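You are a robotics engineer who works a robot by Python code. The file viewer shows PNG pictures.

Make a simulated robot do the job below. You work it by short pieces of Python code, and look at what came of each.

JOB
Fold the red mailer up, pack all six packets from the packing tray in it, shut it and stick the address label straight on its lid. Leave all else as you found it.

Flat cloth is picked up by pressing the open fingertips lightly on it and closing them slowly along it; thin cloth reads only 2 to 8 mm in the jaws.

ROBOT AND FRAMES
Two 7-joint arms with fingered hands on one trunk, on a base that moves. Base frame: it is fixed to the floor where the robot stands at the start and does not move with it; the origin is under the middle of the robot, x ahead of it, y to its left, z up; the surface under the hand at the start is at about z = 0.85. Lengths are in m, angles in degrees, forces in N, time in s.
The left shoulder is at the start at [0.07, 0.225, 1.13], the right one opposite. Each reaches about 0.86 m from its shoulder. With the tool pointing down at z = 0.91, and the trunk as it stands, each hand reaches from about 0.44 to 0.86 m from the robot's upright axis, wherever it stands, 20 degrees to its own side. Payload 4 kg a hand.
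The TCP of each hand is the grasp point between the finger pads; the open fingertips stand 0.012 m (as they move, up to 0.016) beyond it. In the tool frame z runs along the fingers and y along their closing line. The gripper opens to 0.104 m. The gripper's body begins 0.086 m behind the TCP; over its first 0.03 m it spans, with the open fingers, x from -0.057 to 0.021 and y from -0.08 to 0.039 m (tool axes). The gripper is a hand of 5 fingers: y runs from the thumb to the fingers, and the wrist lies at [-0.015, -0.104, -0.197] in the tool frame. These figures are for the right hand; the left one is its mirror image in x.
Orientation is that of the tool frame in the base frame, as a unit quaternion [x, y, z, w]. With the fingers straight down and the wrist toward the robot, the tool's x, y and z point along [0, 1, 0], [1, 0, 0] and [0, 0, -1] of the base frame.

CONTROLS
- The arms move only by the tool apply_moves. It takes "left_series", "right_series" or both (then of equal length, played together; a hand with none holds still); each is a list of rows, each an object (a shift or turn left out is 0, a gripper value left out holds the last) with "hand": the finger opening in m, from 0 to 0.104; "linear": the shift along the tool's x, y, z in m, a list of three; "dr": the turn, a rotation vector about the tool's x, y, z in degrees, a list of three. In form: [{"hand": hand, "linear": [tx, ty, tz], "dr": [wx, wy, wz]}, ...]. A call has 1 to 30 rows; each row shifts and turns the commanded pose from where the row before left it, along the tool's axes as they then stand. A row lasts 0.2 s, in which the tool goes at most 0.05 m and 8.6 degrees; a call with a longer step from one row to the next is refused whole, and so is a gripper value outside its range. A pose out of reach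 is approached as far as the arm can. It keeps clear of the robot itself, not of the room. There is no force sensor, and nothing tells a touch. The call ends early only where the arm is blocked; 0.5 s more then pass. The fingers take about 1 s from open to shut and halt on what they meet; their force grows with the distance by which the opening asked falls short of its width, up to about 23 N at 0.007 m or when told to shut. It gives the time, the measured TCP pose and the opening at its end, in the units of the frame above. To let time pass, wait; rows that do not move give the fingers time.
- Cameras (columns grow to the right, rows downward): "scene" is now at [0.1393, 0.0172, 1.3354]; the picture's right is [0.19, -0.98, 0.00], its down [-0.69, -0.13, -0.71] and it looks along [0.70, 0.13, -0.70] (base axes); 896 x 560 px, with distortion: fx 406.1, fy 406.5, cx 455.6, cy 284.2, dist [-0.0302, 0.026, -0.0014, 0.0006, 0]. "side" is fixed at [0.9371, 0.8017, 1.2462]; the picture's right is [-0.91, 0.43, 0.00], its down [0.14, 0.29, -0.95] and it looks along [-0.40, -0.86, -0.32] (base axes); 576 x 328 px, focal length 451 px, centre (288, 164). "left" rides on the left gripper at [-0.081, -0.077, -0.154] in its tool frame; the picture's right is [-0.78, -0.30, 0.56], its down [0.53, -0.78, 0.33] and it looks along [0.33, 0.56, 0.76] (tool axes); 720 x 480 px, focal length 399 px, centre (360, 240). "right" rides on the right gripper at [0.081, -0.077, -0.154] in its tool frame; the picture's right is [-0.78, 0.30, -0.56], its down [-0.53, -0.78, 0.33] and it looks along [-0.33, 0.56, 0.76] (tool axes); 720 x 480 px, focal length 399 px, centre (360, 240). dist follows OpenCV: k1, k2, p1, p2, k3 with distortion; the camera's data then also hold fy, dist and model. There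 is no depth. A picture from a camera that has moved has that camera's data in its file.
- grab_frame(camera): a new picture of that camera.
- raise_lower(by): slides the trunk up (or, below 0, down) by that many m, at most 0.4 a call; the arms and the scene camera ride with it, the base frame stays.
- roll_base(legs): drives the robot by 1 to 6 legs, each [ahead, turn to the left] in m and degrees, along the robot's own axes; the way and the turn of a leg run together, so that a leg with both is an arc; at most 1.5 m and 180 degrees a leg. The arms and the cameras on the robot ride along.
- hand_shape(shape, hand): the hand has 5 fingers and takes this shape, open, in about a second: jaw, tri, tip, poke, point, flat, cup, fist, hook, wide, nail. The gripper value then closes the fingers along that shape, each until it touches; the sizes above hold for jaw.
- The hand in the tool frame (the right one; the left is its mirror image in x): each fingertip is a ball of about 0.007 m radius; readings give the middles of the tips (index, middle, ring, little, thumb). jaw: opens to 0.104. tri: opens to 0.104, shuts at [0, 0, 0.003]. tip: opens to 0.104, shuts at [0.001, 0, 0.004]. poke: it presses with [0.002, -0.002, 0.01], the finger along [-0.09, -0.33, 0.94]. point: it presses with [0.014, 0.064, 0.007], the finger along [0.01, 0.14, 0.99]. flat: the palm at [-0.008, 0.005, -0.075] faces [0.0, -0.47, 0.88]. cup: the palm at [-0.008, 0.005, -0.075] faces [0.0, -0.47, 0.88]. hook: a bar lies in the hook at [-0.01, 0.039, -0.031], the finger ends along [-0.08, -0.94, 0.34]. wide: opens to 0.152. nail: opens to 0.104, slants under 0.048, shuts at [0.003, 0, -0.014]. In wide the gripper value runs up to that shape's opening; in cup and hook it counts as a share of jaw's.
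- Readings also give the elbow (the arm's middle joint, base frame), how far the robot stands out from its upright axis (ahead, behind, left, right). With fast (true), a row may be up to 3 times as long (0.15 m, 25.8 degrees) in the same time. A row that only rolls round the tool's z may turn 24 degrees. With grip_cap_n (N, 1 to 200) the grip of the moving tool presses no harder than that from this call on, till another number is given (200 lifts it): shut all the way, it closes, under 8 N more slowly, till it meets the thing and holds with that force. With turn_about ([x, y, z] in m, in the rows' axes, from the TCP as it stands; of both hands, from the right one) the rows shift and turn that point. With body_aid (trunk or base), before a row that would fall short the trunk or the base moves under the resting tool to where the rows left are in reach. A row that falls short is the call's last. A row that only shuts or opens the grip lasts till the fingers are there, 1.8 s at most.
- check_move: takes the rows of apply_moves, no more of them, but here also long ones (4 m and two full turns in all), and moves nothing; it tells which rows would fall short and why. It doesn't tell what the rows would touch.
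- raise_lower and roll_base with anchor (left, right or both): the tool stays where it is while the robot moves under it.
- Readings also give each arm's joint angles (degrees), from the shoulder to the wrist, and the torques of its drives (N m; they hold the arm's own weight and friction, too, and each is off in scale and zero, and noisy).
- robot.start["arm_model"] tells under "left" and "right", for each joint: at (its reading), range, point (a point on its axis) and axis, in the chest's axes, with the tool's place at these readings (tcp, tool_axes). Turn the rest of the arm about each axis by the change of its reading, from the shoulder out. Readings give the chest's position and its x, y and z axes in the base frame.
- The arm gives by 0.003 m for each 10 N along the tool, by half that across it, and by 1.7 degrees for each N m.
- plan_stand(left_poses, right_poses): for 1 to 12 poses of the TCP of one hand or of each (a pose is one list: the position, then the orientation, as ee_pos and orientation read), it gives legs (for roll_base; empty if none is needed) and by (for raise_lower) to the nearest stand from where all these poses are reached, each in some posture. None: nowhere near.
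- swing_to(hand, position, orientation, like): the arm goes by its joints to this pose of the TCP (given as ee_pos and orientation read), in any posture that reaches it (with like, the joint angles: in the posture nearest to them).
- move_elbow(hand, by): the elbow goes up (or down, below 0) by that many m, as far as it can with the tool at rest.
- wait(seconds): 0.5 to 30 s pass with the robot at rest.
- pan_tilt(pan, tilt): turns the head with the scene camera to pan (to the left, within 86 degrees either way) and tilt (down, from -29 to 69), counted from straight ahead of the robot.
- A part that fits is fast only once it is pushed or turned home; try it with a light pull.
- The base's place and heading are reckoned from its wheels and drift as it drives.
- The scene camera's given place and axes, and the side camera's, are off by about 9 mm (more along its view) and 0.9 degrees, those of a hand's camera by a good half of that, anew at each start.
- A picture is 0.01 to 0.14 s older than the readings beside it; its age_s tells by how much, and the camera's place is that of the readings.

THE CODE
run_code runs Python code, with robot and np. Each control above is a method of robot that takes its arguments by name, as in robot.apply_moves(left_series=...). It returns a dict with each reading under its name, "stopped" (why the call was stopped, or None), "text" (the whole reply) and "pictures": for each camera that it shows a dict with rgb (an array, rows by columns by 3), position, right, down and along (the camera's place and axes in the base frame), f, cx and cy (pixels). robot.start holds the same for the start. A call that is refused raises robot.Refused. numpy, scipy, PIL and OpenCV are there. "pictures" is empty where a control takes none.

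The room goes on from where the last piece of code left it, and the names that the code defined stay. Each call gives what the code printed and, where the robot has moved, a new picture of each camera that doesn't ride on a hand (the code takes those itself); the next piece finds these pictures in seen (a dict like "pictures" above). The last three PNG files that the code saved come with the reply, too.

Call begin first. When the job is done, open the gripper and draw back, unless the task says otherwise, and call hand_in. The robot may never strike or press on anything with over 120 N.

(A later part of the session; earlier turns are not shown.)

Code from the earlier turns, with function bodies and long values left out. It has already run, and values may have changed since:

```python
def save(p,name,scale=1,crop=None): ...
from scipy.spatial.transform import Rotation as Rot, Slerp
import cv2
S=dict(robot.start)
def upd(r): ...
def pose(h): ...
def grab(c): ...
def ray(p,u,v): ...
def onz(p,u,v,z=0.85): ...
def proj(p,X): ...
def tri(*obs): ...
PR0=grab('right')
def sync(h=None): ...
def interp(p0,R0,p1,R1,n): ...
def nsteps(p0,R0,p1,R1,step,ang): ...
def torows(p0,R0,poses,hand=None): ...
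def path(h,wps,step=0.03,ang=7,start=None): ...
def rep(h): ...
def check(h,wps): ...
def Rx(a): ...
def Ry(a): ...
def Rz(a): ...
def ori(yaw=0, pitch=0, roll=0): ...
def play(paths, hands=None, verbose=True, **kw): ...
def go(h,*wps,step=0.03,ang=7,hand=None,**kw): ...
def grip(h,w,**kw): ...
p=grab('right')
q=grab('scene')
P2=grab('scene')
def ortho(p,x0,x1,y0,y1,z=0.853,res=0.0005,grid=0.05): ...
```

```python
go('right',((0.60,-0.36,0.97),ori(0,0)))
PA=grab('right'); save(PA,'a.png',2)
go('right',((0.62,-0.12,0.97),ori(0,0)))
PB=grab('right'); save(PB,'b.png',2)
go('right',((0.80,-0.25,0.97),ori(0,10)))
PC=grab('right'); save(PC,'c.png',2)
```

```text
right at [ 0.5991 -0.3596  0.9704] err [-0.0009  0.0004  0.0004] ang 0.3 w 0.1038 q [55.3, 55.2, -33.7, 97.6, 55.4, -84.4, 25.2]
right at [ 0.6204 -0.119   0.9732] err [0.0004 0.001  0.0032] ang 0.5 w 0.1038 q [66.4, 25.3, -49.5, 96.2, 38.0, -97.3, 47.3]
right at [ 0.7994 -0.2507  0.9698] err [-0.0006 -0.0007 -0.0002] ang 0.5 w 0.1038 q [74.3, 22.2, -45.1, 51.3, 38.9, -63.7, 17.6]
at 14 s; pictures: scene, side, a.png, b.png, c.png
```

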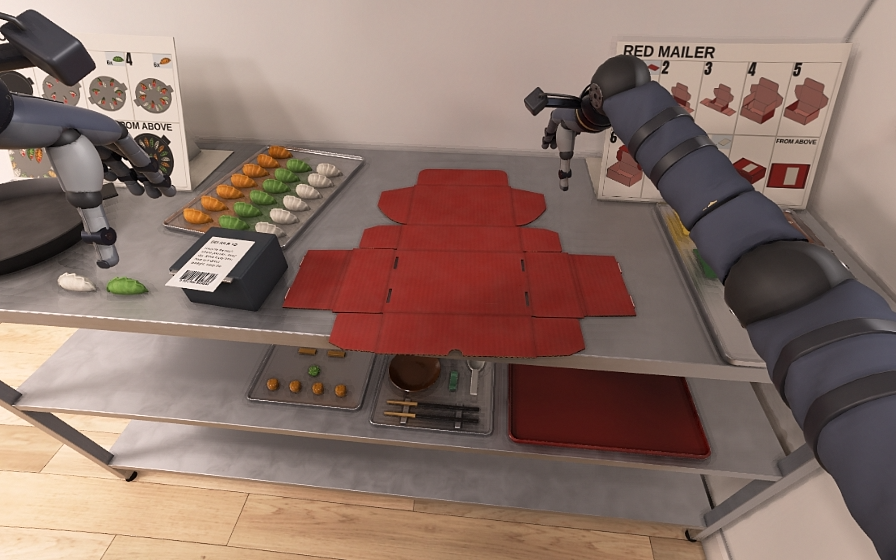

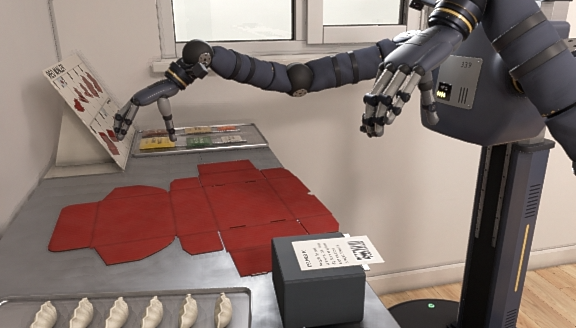

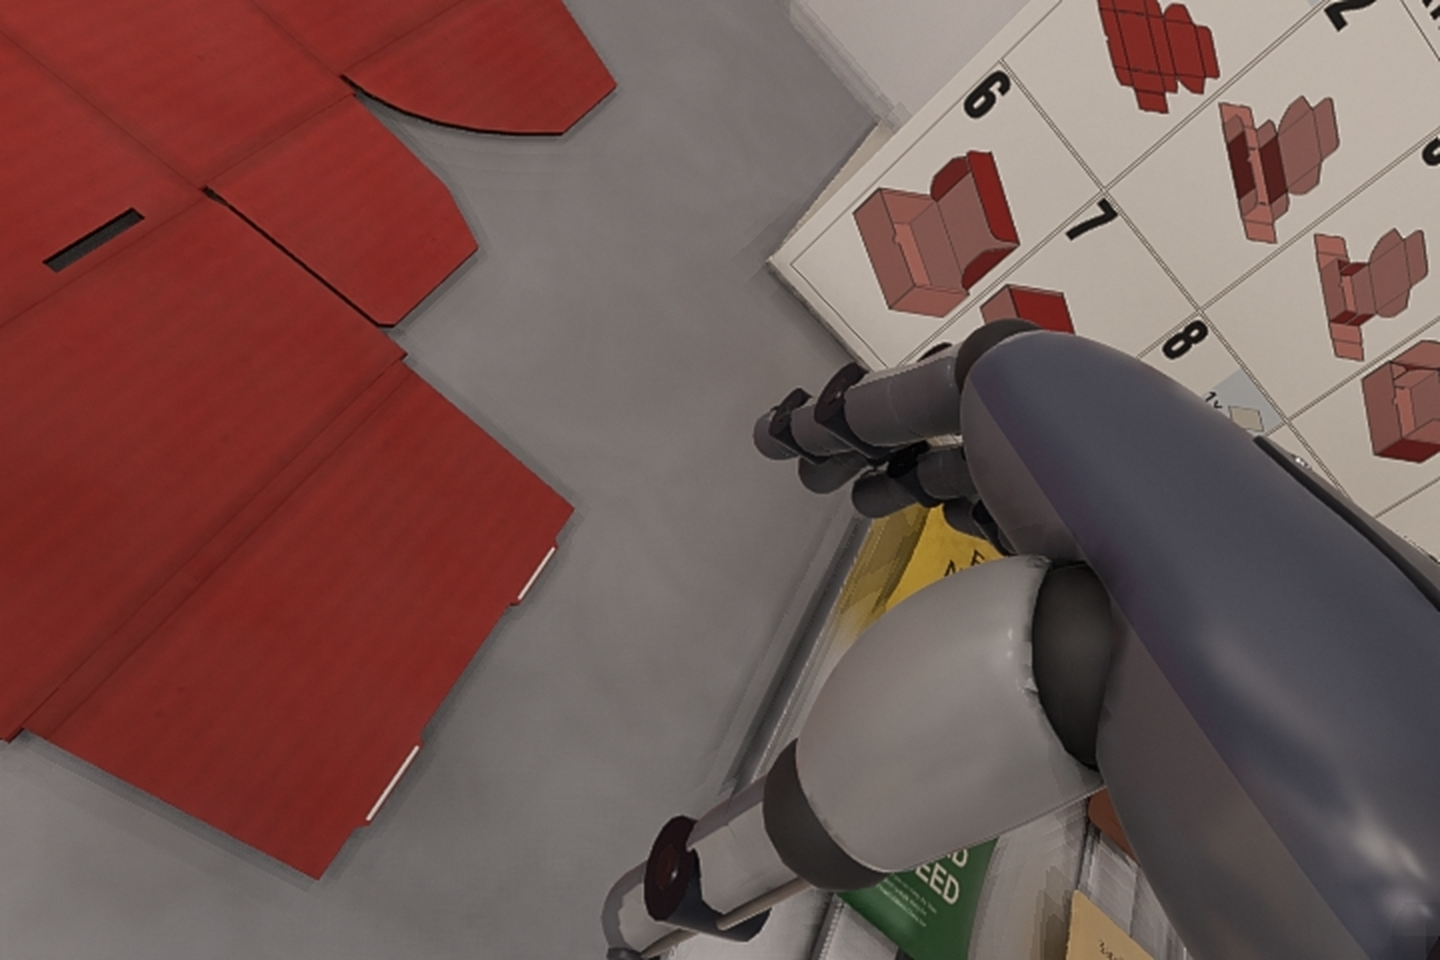

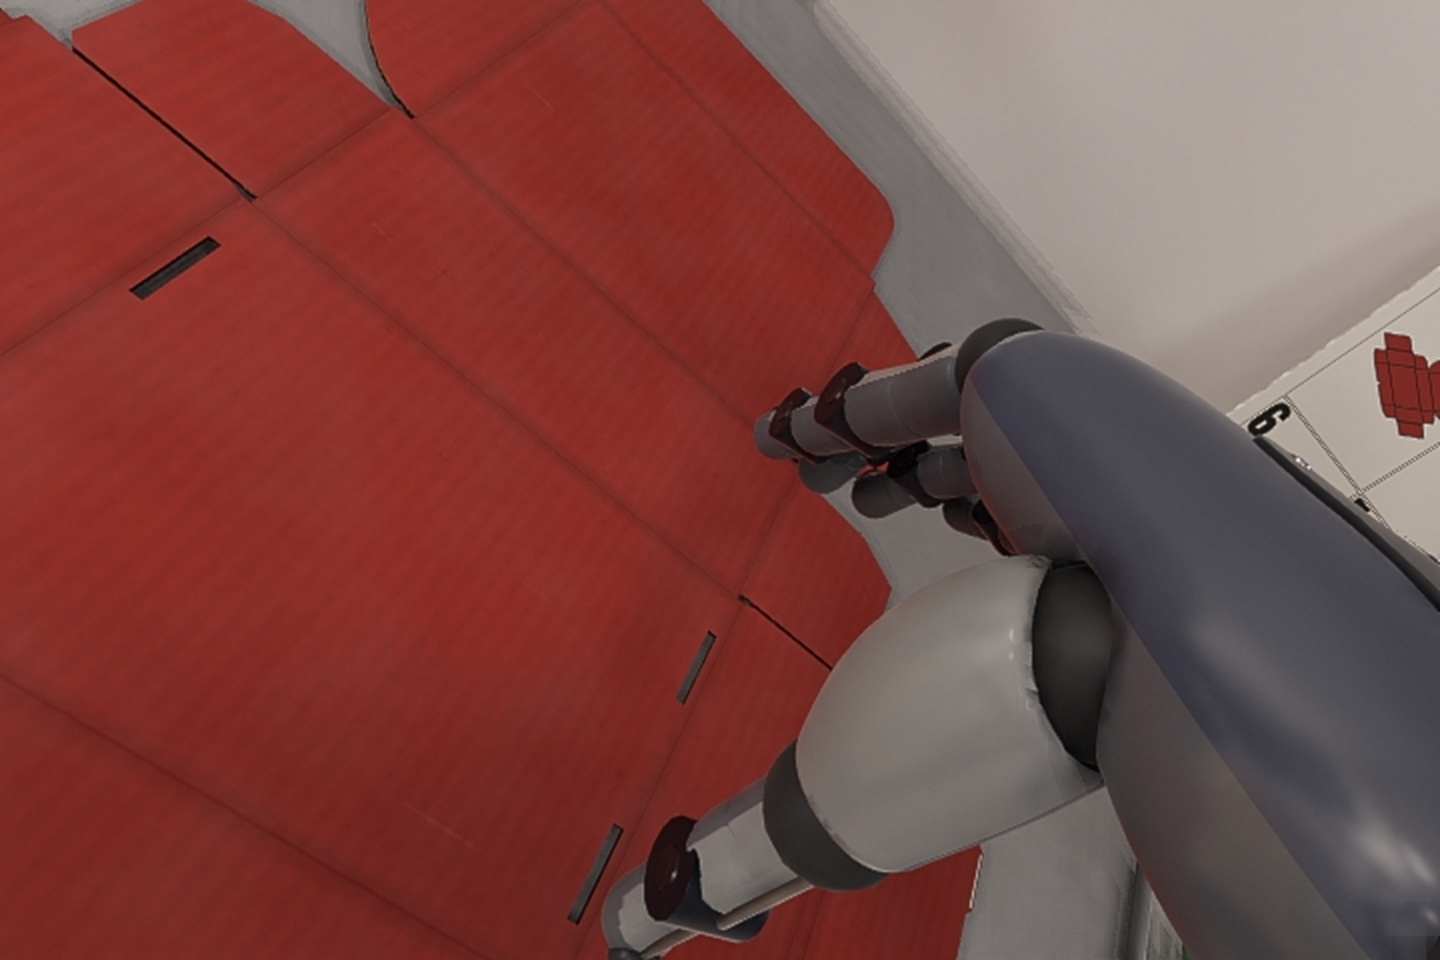

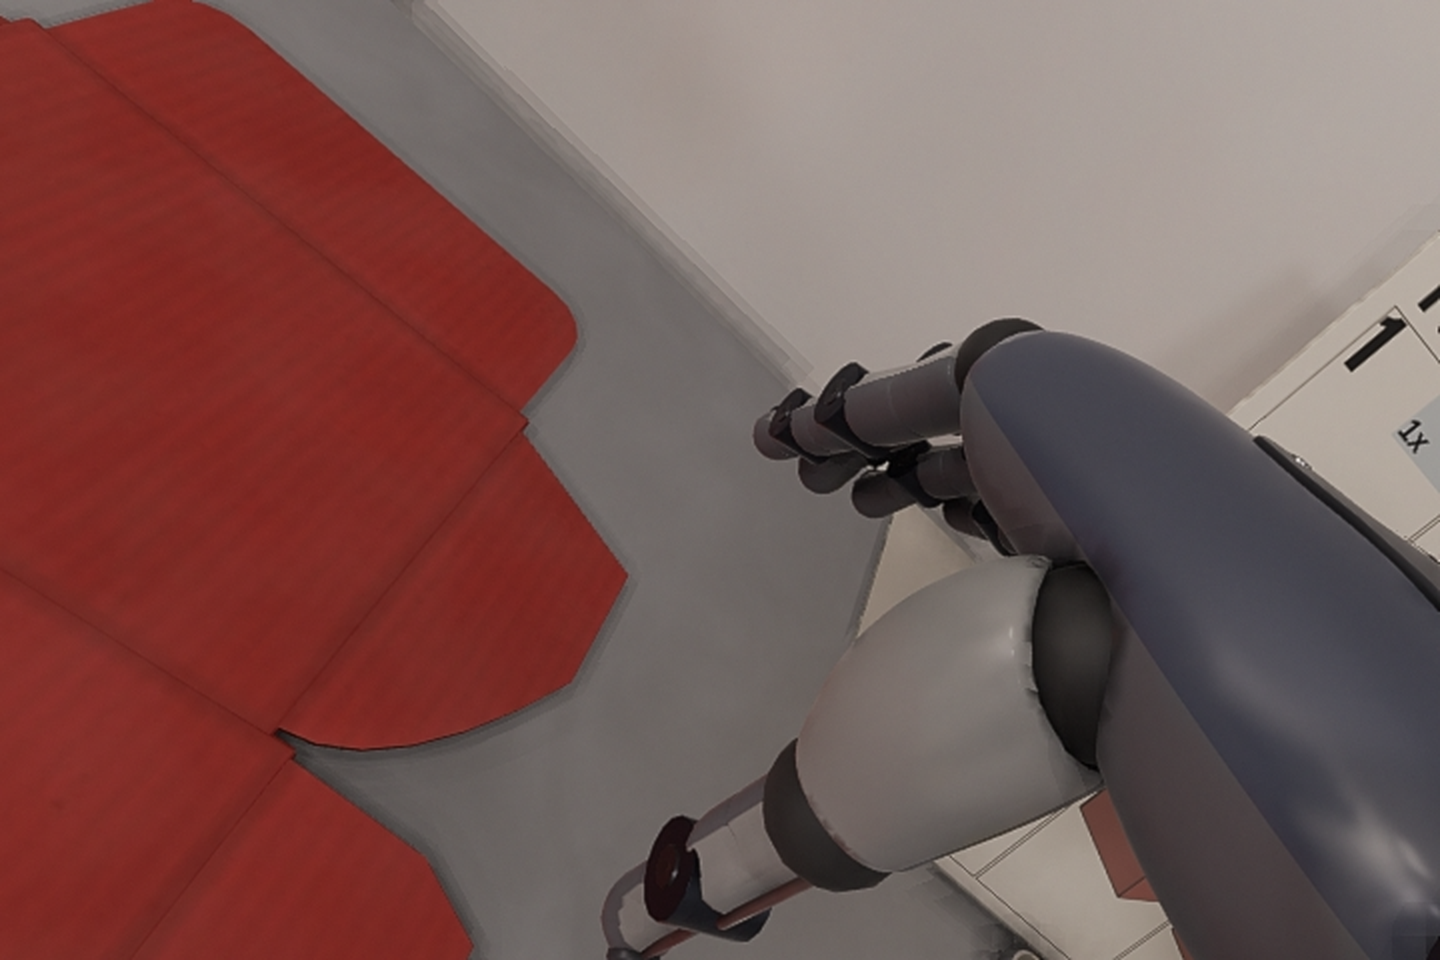

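```python
def T2(*obs): return tri(*[(p,u/2-0.25,v/2-0.25) for p,u,v in obs])
print('corner',T2((PA,206,188),(PB,741,597)))
print('slot',T2((PA,133,207),(PB,709,631)))
print('wingroot',T2((PA,343,76),(PC,277,732)))
print('wing1',T2((PA,617,88),(PC,628,574)))
print('wing2',T2((PA,566,132),(PC,572,683)))
print('ear',T2((PA,478,245),(PB,890,590),(PC,473,945)))
print('lidcorner',T2((PB,875,285),(PC,528,424)))
save(ortho(PA,0.45,0.9,-0.4,-0.1,res=0.0004),'a.png')
save(ortho(PB,0.5,1.05,-0.3,0.2,res=0.0005),'b.png')
save(ortho(PR0,0.45,1.05,-0.38,0.2,res=0.0005),'c.png')
```

```text
corner (array([ 0.6947, -0.1847,  0.8592]), [0.0005, 0.0005])
slot (array([ 0.6736, -0.1754,  0.8593]), [0.0006, 0.0006])
wingroot (array([ 0.7732, -0.1859,  0.8587]), [0.0011, 0.0011])
wing1 (array([ 0.8834, -0.2692,  0.8556]), [0.0006, 0.0006])
wing2 (array([ 0.828 , -0.2622,  0.8597]), [0.0014, 0.0014])
ear (array([ 0.7426, -0.2616,  0.8597]), [0.0011, 0.0011, 0.001])
lidcorner (array([ 0.9151, -0.2038,  0.862 ]), [0.0001, 0.0001])
at 14 s; pictures: a.png, b.png, c.png
```

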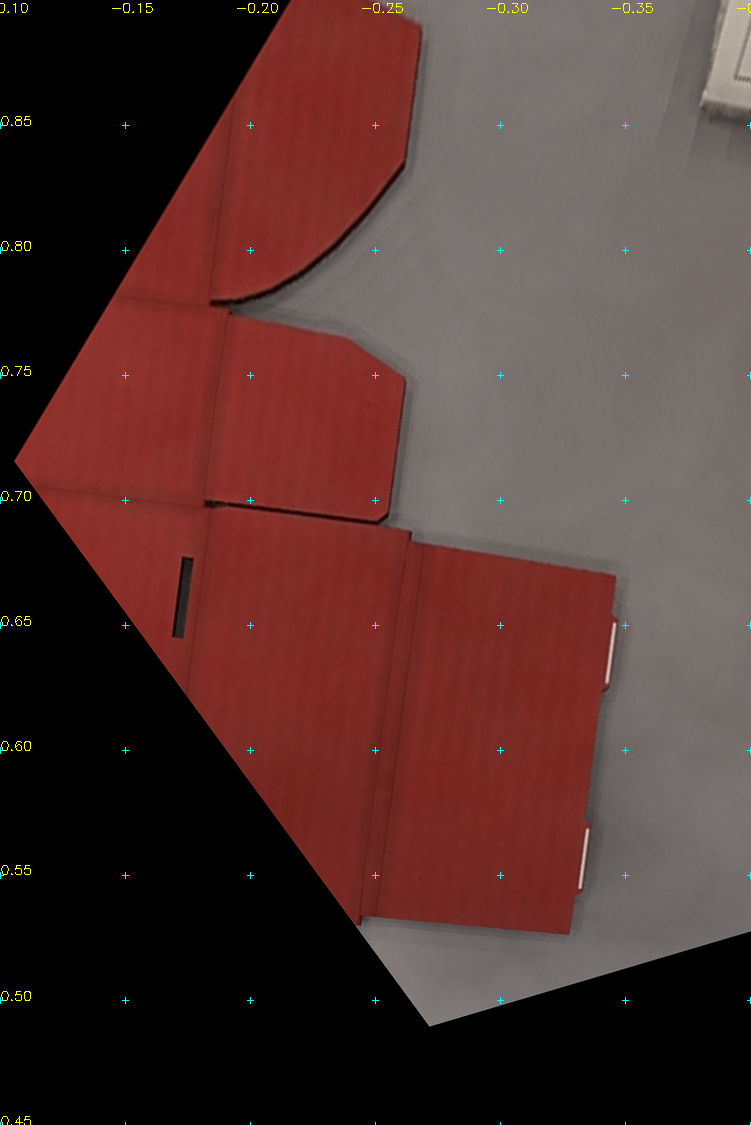

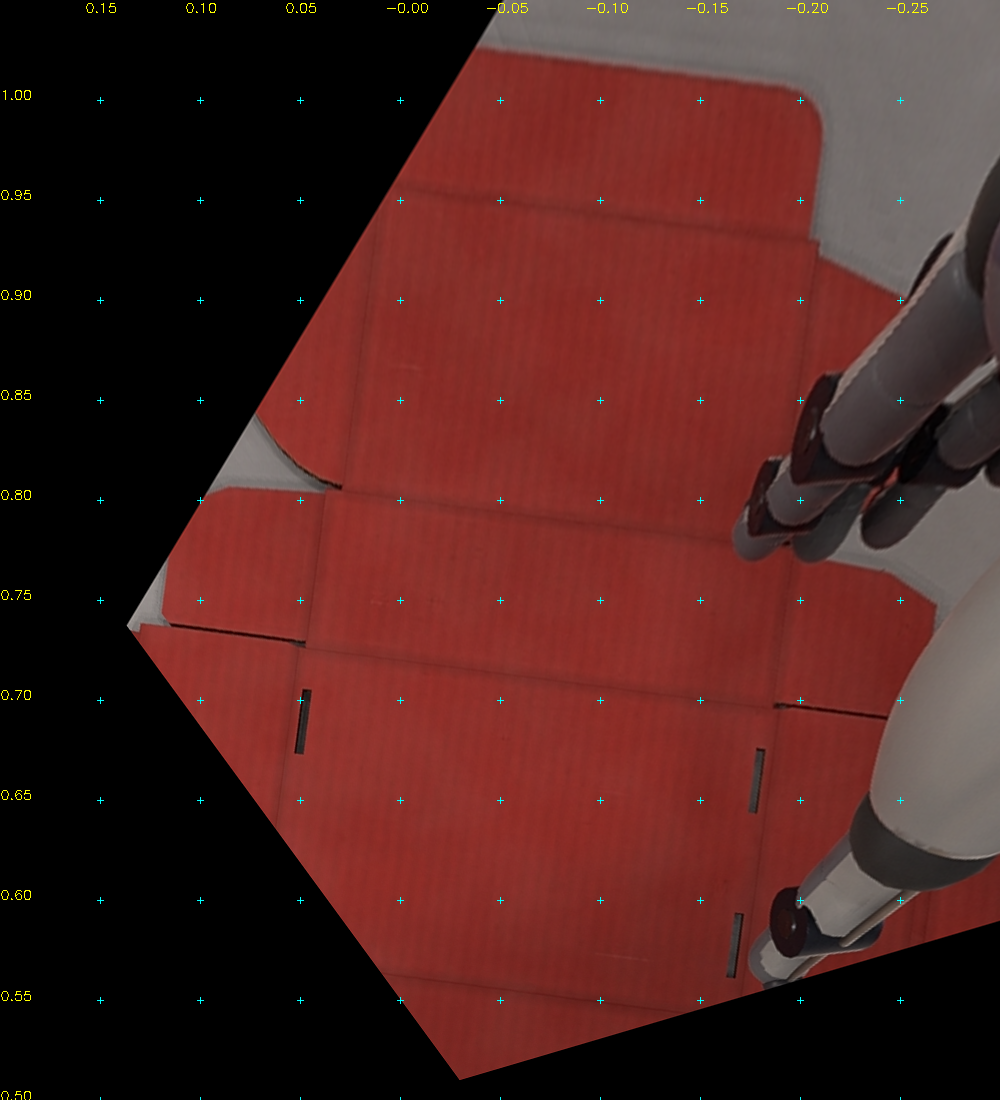

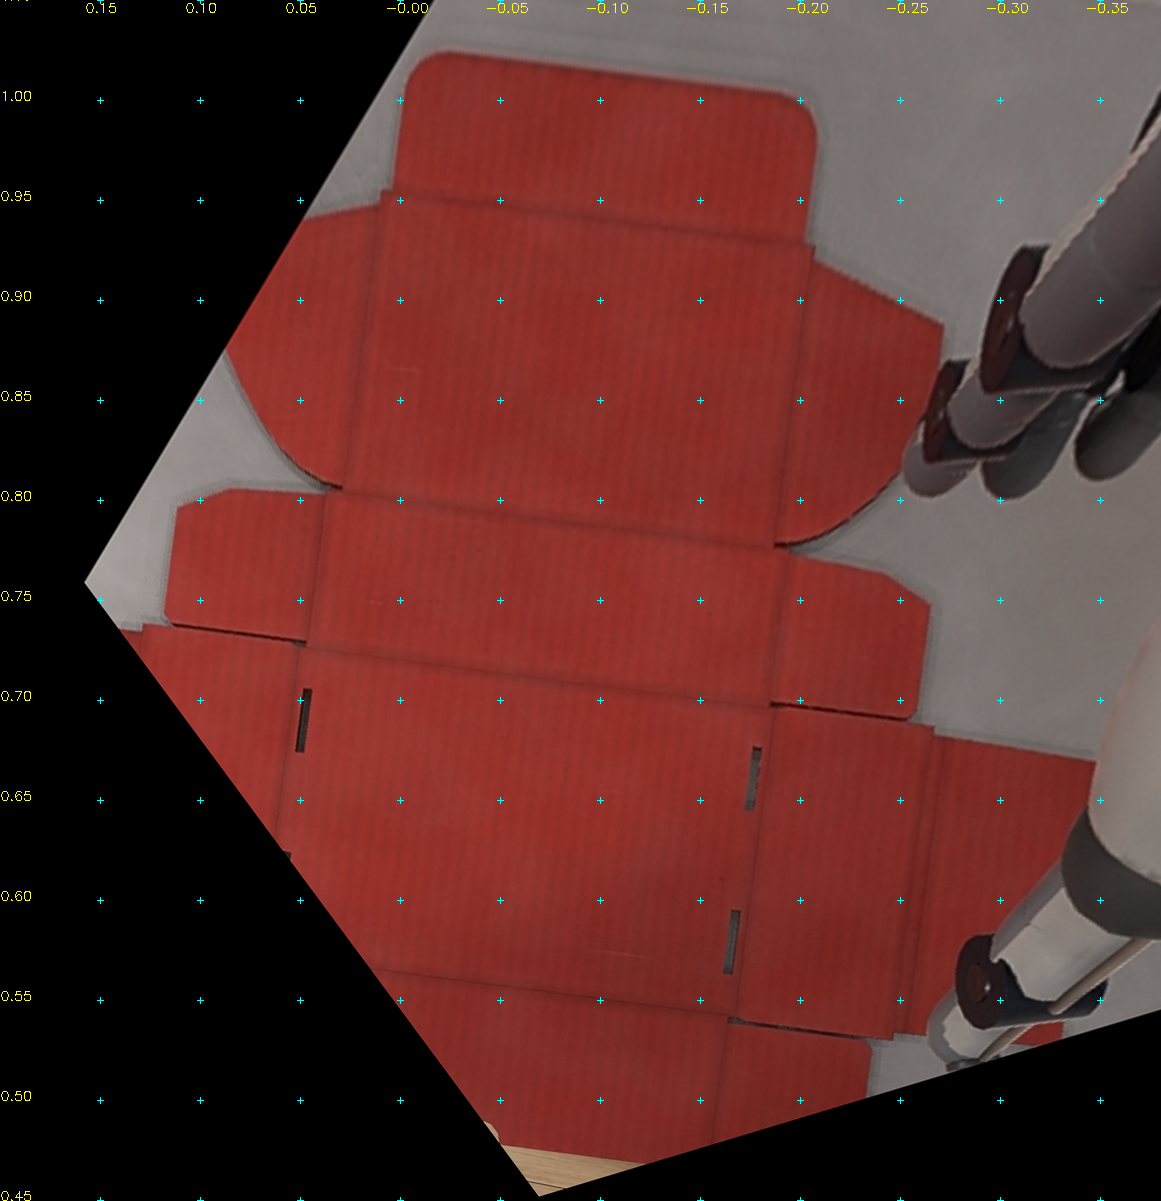

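```python
go('right',((0.60,-0.10,1.05),ori(0,10)),((0.50,0.0,1.08),ori(75,10)))
ims=[]
def shape(h,s):
    r=upd(robot.hand_shape(shape=s,hand=h)); return r
for s,w in [('nail',0.104),('nail',0.045),('nail',0.02),('nail',0.0),('poke',None),('point',None),('flat',None),('hook',None)]:
    if S['right_shape']!=s: shape('right',s)
    if w is not None: grip('right',w)
    print(s,w,S['right_fingertips'])
    q=grab('scene'); ims.append(q['rgb'][0:280,330:690])
save(np.vstack([np.hstack(ims[:4]),np.hstack(ims[4:])]),'a.png',1.35)
```

```text
right at [0.5006 0.0015 1.0798] err [ 0.0006  0.0015 -0.0002] ang 0.2 w 0.1038 q [69.9, 20.5, -38.3, 101.5, 81.6, -88.8, -6.6]
right w 0.1041
nail 0.104 [[-0.0002, 0.0586, 0.0021], [-0.0079, -0.0032, -0.0453], [-0.0253, -0.0071, -0.0554], [-0.0363, -0.0095, -0.0611], [-0.0007, -0.0598, 0.0021]]
right w 0.0426
nail 0.045 [[0.0016, 0.0283, -0.0134], [-0.0076, -0.0037, -0.0462], [-0.0253, -0.0071, -0.0554], [-0.036, -0.0092, -0.0616], [0.0008, -0.0299, -0.0142]]
right w 0.0211
nail 0.02 [[0.003, 0.0179, -0.0143], [-0.0088, -0.0044, -0.0467], [-0.0253, -0.0071, -0.0554], [-0.0368, -0.0077, -0.062], [0.0024, -0.0184, -0.0152]]
right w 0.0
nail 0.0 [[0.0046, 0.0051, -0.0128], [-0.0088, -0.0044, -0.0467], [-0.0253, -0.0071, -0.0554], [-0.0368, -0.0077, -0.062], [0.0023, -0.0069, -0.0147]]
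poke None [[0.0019, 0.0046, 0.004], [-0.0085, -0.0029, -0.0414], [-0.0245, -0.0065, -0.0522], [-0.0403, -0.0089, -0.0571], [0.0101, 0.0002, -0.0387]]
point None [[0.0148, 0.0657, -0.0011], [-0.0099, -0.0073, -0.0526], [-0.0246, -0.0102, -0.0594], [-0.0372, -0.0092, -0.0612], [0.0178, 0.0347, -0.027]]
flat None [[0.011, 0.093, -0.0204], [-0.0105, 0.0987, -0.011], [-0.0322, 0.0936, -0.0188], [-0.0529, 0.0663, -0.0274], [0.043, 0.0569, -0.0477]]
hook None [[0.0084, 0.0357, -0.0145], [-0.0098, 0.039, -0.0097], [-0.028, 0.0349, -0.014], [-0.0472, 0.0252, -0.0287], [0.0466, 0.0512, -0.0416]]
at 30 s; pictures: scene, side, a.png
```

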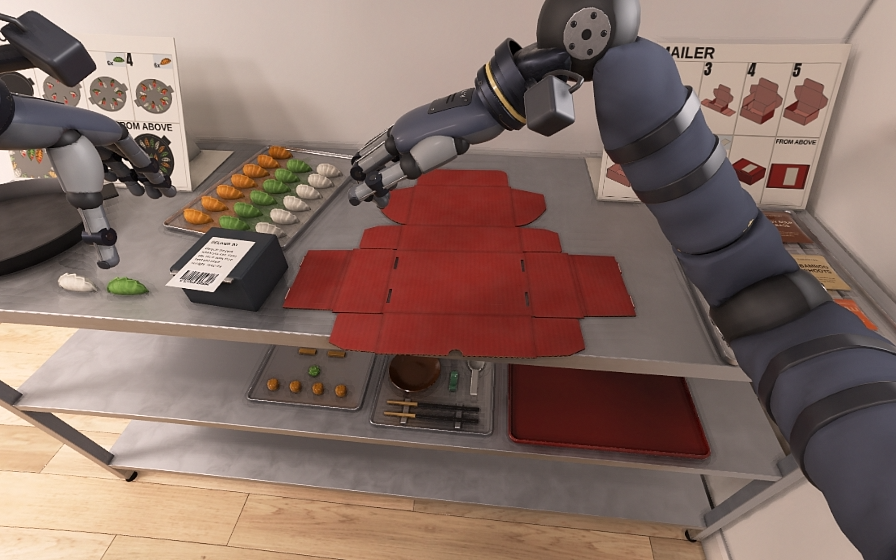

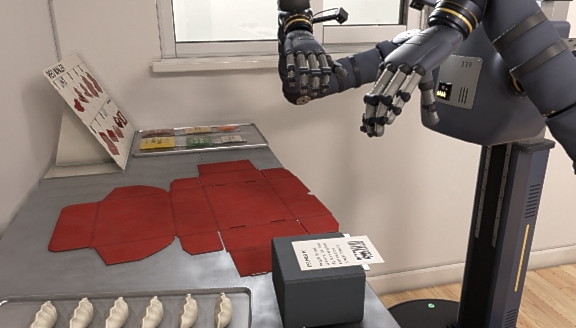

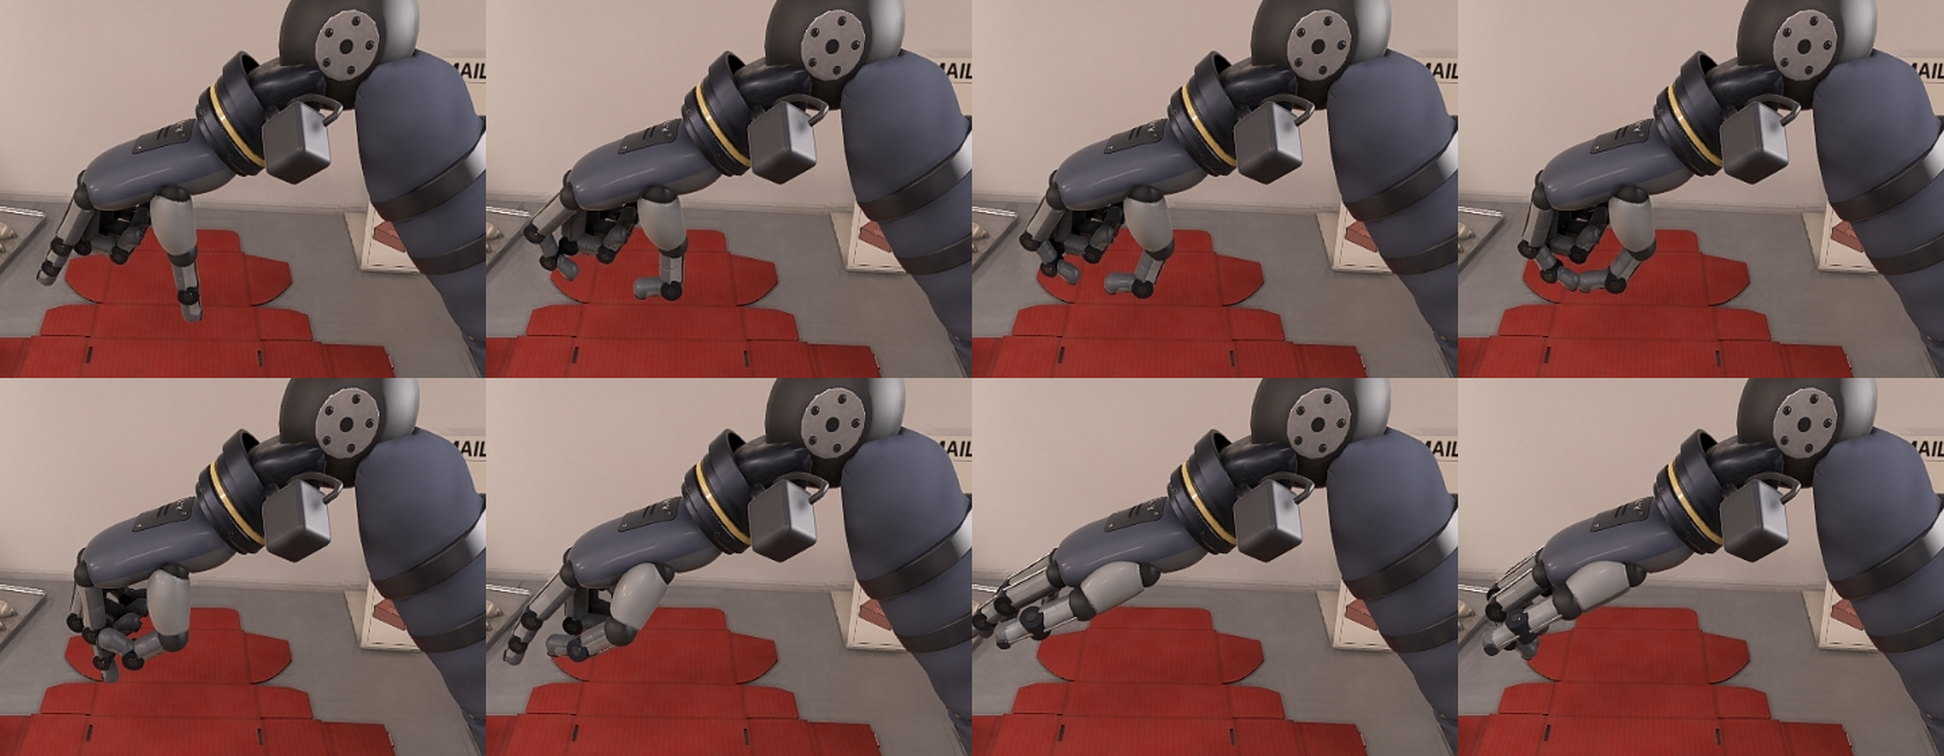

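```python
from scipy.optimize import least_squares
AM=robot.start['arm_model']
def fk(h,q,full=False,chest=None):
    m=AM[h];R=np.eye(3);t=np.zeros(3);pts=[];axs=[]
    for i in range(7):
        a=np.array(m['axis'][i]);a=a/np.linalg.norm(a);p=np.array(m['point'][i])
        pts.append(R@p+t);axs.append(R@a)
        th=np.radians(q[i]-m['at'][i]);K=np.array([[0,-a[2],a[1]],[a[2],0,-a[0]],[-a[1],a[0],0]])
        Ri=np.eye(3)+np.sin(th)*K+(1-np.cos(th))*K@K
        t=R@(p-Ri@p)+t;R=R@Ri
    c=np.array(S['chest position']) if chest is None else np.array(chest);CA=np.array(S['chest axes']).T
    P=CA@(R@np.array(m['tcp'])+t)+c;RR=CA@R@np.array(m['tool_axes']).T
    if full: return P,RR,np.array(pts)@CA.T+c,np.array(axs)@CA.T
    return P,RR
def ik(h,p,R,q0=None,chest=None,it=60):
    rg=np.array(AM[h]['range']);lo,hi=rg[:,0]+1,rg[:,1]-1
    q=np.clip(np.array(q0 if q0 is not None else S[h+'_joint angles'],float),lo,hi)
    for k in range(it):
        P,RR,pts,axs=fk(h,q,True,chest)
        e=np.r_[p-P,0.25*Rot.from_matrix(R@RR.T).as_rotvec()]
        if np.linalg.norm(e)<3e-4: break
        J=np.vstack([np.cross(axs,P-pts).T,0.25*axs.T])
        for _ in range(3):
            dq=np.degrees(J.T@np.linalg.solve(J@J.T+4e-4*np.eye(6),e))
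            blk=((q>=hi-1e-6)&(dq>0))|((q<=lo+1e-6)&(dq<0))
            if not blk.any(): break
            J[:,blk]=0
        dq*=min(1,15/(np.abs(dq).max()+1e-9));q=np.clip(q+dq,lo,hi)
    return q,float(np.linalg.norm(e)),pts
print(fk('right',S['right_joint angles']),pose('right'))
shape('right','fist')
CAL=[]
def camR(h): 
    return np.array([0.081 if h=='right' else -0.081,-0.077,-0.154]), np.array([-0.33 if h=='right' else 0.33,0.56,0.76])
def lookpose(h,X,R,d,off=(-0.3,-0.15)):
    c,a=camR(h); sg=1 if h=='right' else -1
    rt=np.array([-0.78,0.30*sg,-0.56*sg]);dn=np.array([-0.53*sg,-0.78,0.33])
    v=a+sg*off[0]*rt+off[1]*dn;v/=np.linalg.norm(v)
    return np.array(X)-R@(c+d*v)
C0=np.array([0.63,-0.06,0.855])
views=[]
for yaw,pit,d in [(75,-10,0.36),(50,0,0.33),(25,-15,0.38),(0,0,0.33),(-30,-5,0.36),(-10,15,0.4),(100,-5,0.33)]:
    R=ori(yaw,pit);p=lookpose('right',C0,R,d);q,e,pts=ik('right',p,R);print(yaw,pit,p,round(e,4),q.round(0))
```

```text
(array([0.4984, 0.0015, 1.0799]), array([[-0.966 ,  0.2541,  0.0468],
       [ 0.2584,  0.9511,  0.169 ],
       [-0.0016,  0.1754, -0.9845]])) (array([0.4996, 0.0011, 1.0785]), array([[-0.9654,  0.2567,  0.0468],
       [ 0.2609,  0.9502,  0.1707],
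       [-0.0006,  0.177 , -0.9842]]))
75 -10 [ 0.678  -0.1721  1.0194] 0.0001 [ 86.  16. -47.  41.  77. -97. -53.]
50 0 [ 0.6198 -0.1902  0.9754] 0.0003 [ 63.  35. -37.  85.  72. -86. -16.]
25 -15 [ 0.5823 -0.1651  1.0461] 0.0 [  79.   30.  -47.   87.   67. -105.   19.]
0 0 [ 0.5237 -0.1358  0.9754] 0.0 [  61.   34.  -47.  119.   43. -106.   57.]
-30 -5 [ 0.4972 -0.0704  1.0105] 0.0002 [  93.   24.  -78.  110.   67. -113.  107.]
-10 15 [ 0.4334 -0.1012  0.9899] 0.0001 [  89.   34.  -84.  141.   44. -114.  105.]
100 -5 [ 0.7213 -0.1408  0.9842] 0.0337 [ 90.   7. -49.  18.  82. -97. -87.]
at 31 s; pictures: scene, side
```

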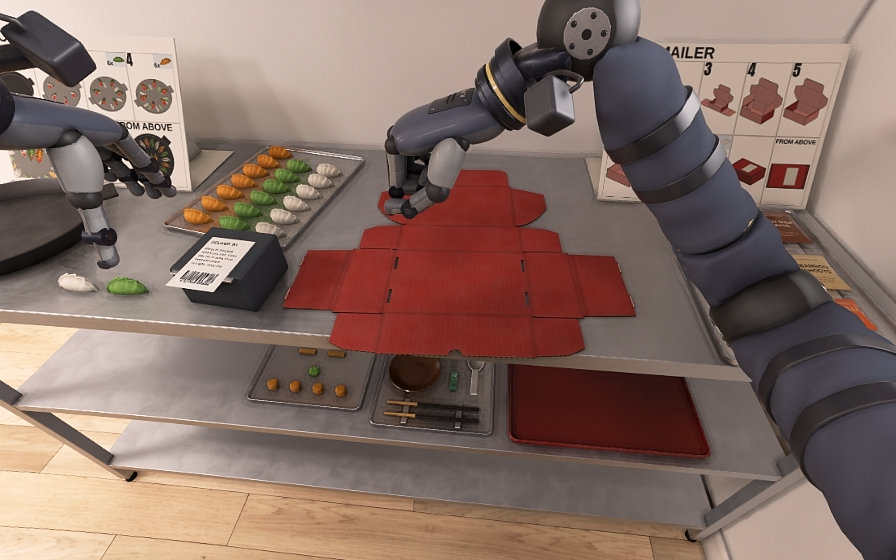

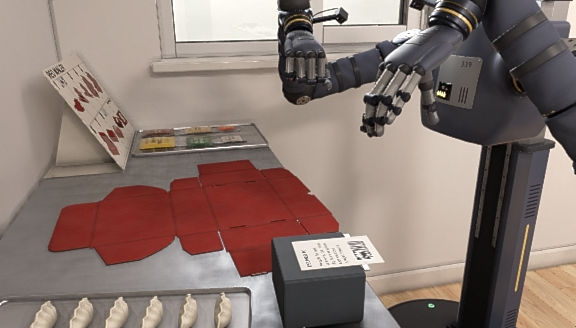

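```python
def hold(t=0.5): upd(robot.wait(seconds=t))
def calviews(h,lst):
    sg=1 if h=='right' else -1
    for yaw,pit,d in lst:
        R=ori(sg*yaw,pit);p=lookpose(h,C0,R,d)
        ok=go(h,(p,R),step=0.04)
        hold(0.5)
        CAL.append((h,grab(h)))
calviews('right',[(75,-10,0.36),(80,15,0.36),(50,0,0.33),(25,-15,0.38),(0,0,0.33),(10,10,0.30),(-20,0,0.36)])
ims=[c[1]['rgb'] for c in CAL]+[np.zeros_like(CAL[0][1]['rgb'])]*2
save(np.vstack([np.hstack(ims[i*3:i*3+3]) for i in range(3)]),'a.png',0.8)
```

```text
right at [ 0.6749 -0.1721  1.0194] err [-0.0031  0.     -0.    ] ang 0.4 w 0.0959 q [85.6, 16.8, -46.5, 42.3, 76.8, -98.3, -52.6]
right at [ 0.6762 -0.2284  0.9638] err [-0.0009 -0.0013  0.0003] ang 0.3 w 0.0959 q [72.4, 26.0, -31.9, 40.9, 91.1, -93.0, -72.2]
right at [ 0.6185 -0.1906  0.9746] err [-0.0013 -0.0004 -0.0008] ang 0.6 w 0.0959 q [63.9, 36.7, -39.8, 85.9, 73.4, -83.7, -15.1]
right at [ 0.5812 -0.162   1.0464] err [-0.0011  0.0031  0.0003] ang 0.3 w 0.0959 q [79.1, 30.3, -48.3, 87.1, 67.0, -104.6, 20.3]
right at [ 0.5231 -0.1361  0.9753] err [-0.0006 -0.0003 -0.0001] ang 0.5 w 0.0959 q [67.9, 38.4, -55.8, 119.5, 47.3, -101.1, 62.7]
right at [ 0.5397 -0.1531  0.9337] err [-0.0003  0.0003  0.0003] ang 0.3 w 0.0959 q [58.4, 47.8, -56.9, 123.6, 38.0, -80.6, 54.1]
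right at [ 0.488  -0.0888  1.0004] err [-0.0007 -0.      0.0001] ang 0.6 w 0.0959 q [85.5, 28.0, -71.8, 119.0, 55.9, -115.8, 96.9]
at 45 s; pictures: scene, side, a.png
```

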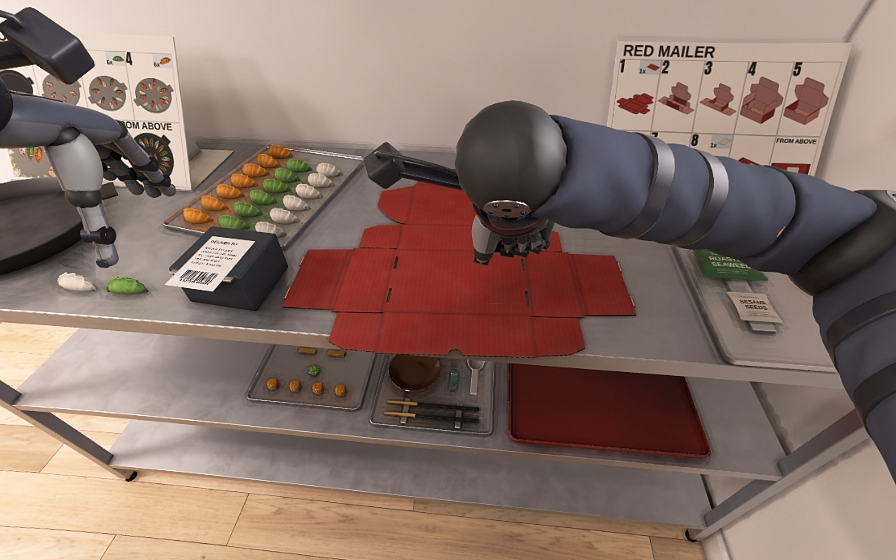

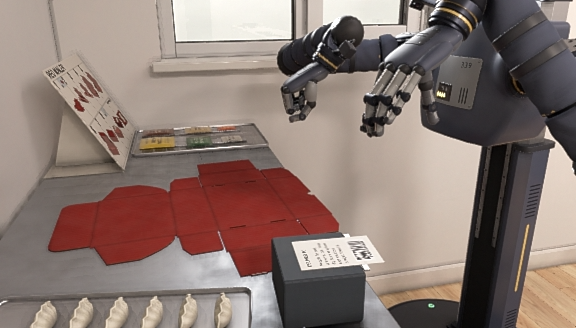

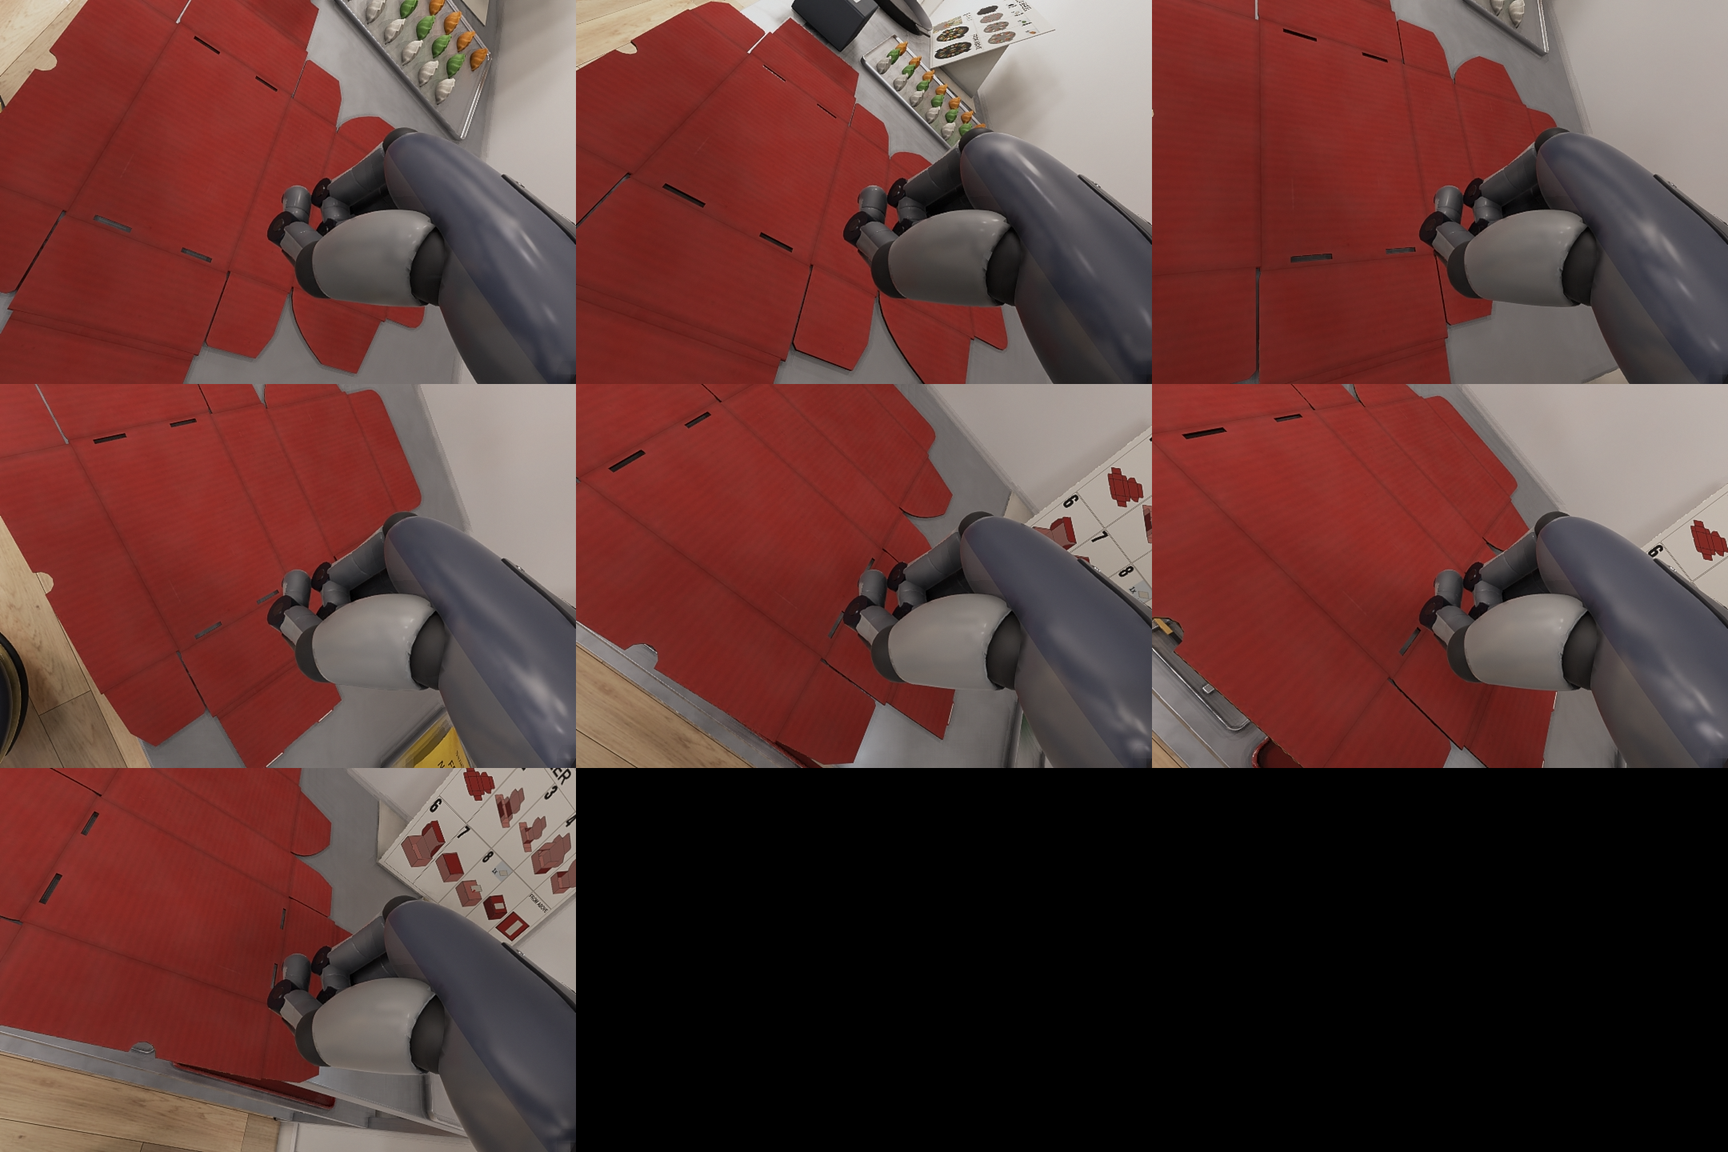

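```python
go('right',((0.55,-0.38,1.05),ori(10,10)),step=0.04)
for pan,tilt in [(-5,45),(-25,50),(15,35),(-5,60),(-5,25)]:
    upd(robot.pan_tilt(pan=pan,tilt=tilt)); hold(0.5); CAL.append(('scene',grab('scene')))
upd(robot.pan_tilt(pan=-5,tilt=45))
shape('left','fist')
n0=len(CAL)
go('left',((0.55,0.15,1.09),ori(-10,5)))
calviews('left',[(0,0,0.35),(25,-15,0.38),(50,0,0.35),(75,-5,0.36),(80,12,0.36),(15,10,0.33)])
ims=[c[1]['rgb'] for c in CAL[n0:]]
save(np.vstack([np.hstack(ims[i*3:i*3+3]) for i in range(2)]),'a.png',0.8)
```

```text
right at [ 0.5488 -0.3796  1.0499] err [-0.0012  0.0004 -0.0001] ang 0.4 w 0.0959 q [85.7, 79.4, -67.3, 108.5, 78.9, -63.4, 21.0]
left at [0.5489 0.1491 1.0915] err [-0.0011 -0.0009  0.0015] ang 0.3 w 0.0 q [77.6, 36.9, -45.7, 111.5, 56.8, -102.1, 45.8]
left at [0.5115 0.0167 0.9933] err [-0.0011  0.0012  0.0013] ang 0.4 w 0.0 q [84.0, 21.7, -72.3, 111.7, 52.4, -102.5, 79.5]
left at [0.5807 0.0474 1.0479] err [-0.0016  0.0023  0.0018] ang 0.4 w 0.0 q [90.5, 20.1, -66.1, 81.4, 74.4, -95.3, 32.4]
left at [0.6123 0.0795 0.9928] err [-0.0001  0.001   0.0008] ang 0.3 w 0.0 q [77.8, 31.1, -60.6, 87.0, 76.8, -74.7, 0.9]
left at [0.6734 0.0668 1.0116] err [-0.001   0.0012  0.0011] ang 0.3 w 0.0 q [87.5, 12.0, -59.6, 44.6, 89.1, -86.1, -44.1]
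left at [0.6775 0.1032 0.9715] err [-0.0006  0.0019 -0.    ] ang 0.3 w 0.0 q [76.5, 21.8, -52.3, 50.0, 100.6, -79.0, -58.7]
left at [0.5302 0.0451 0.9566] err [ 0.0019 -0.0007  0.0015] ang 0.5 w 0.0 q [66.6, 31.5, -63.5, 120.3, 36.5, -88.7, 59.2]
at 73 s; pictures: scene, side, a.png
```

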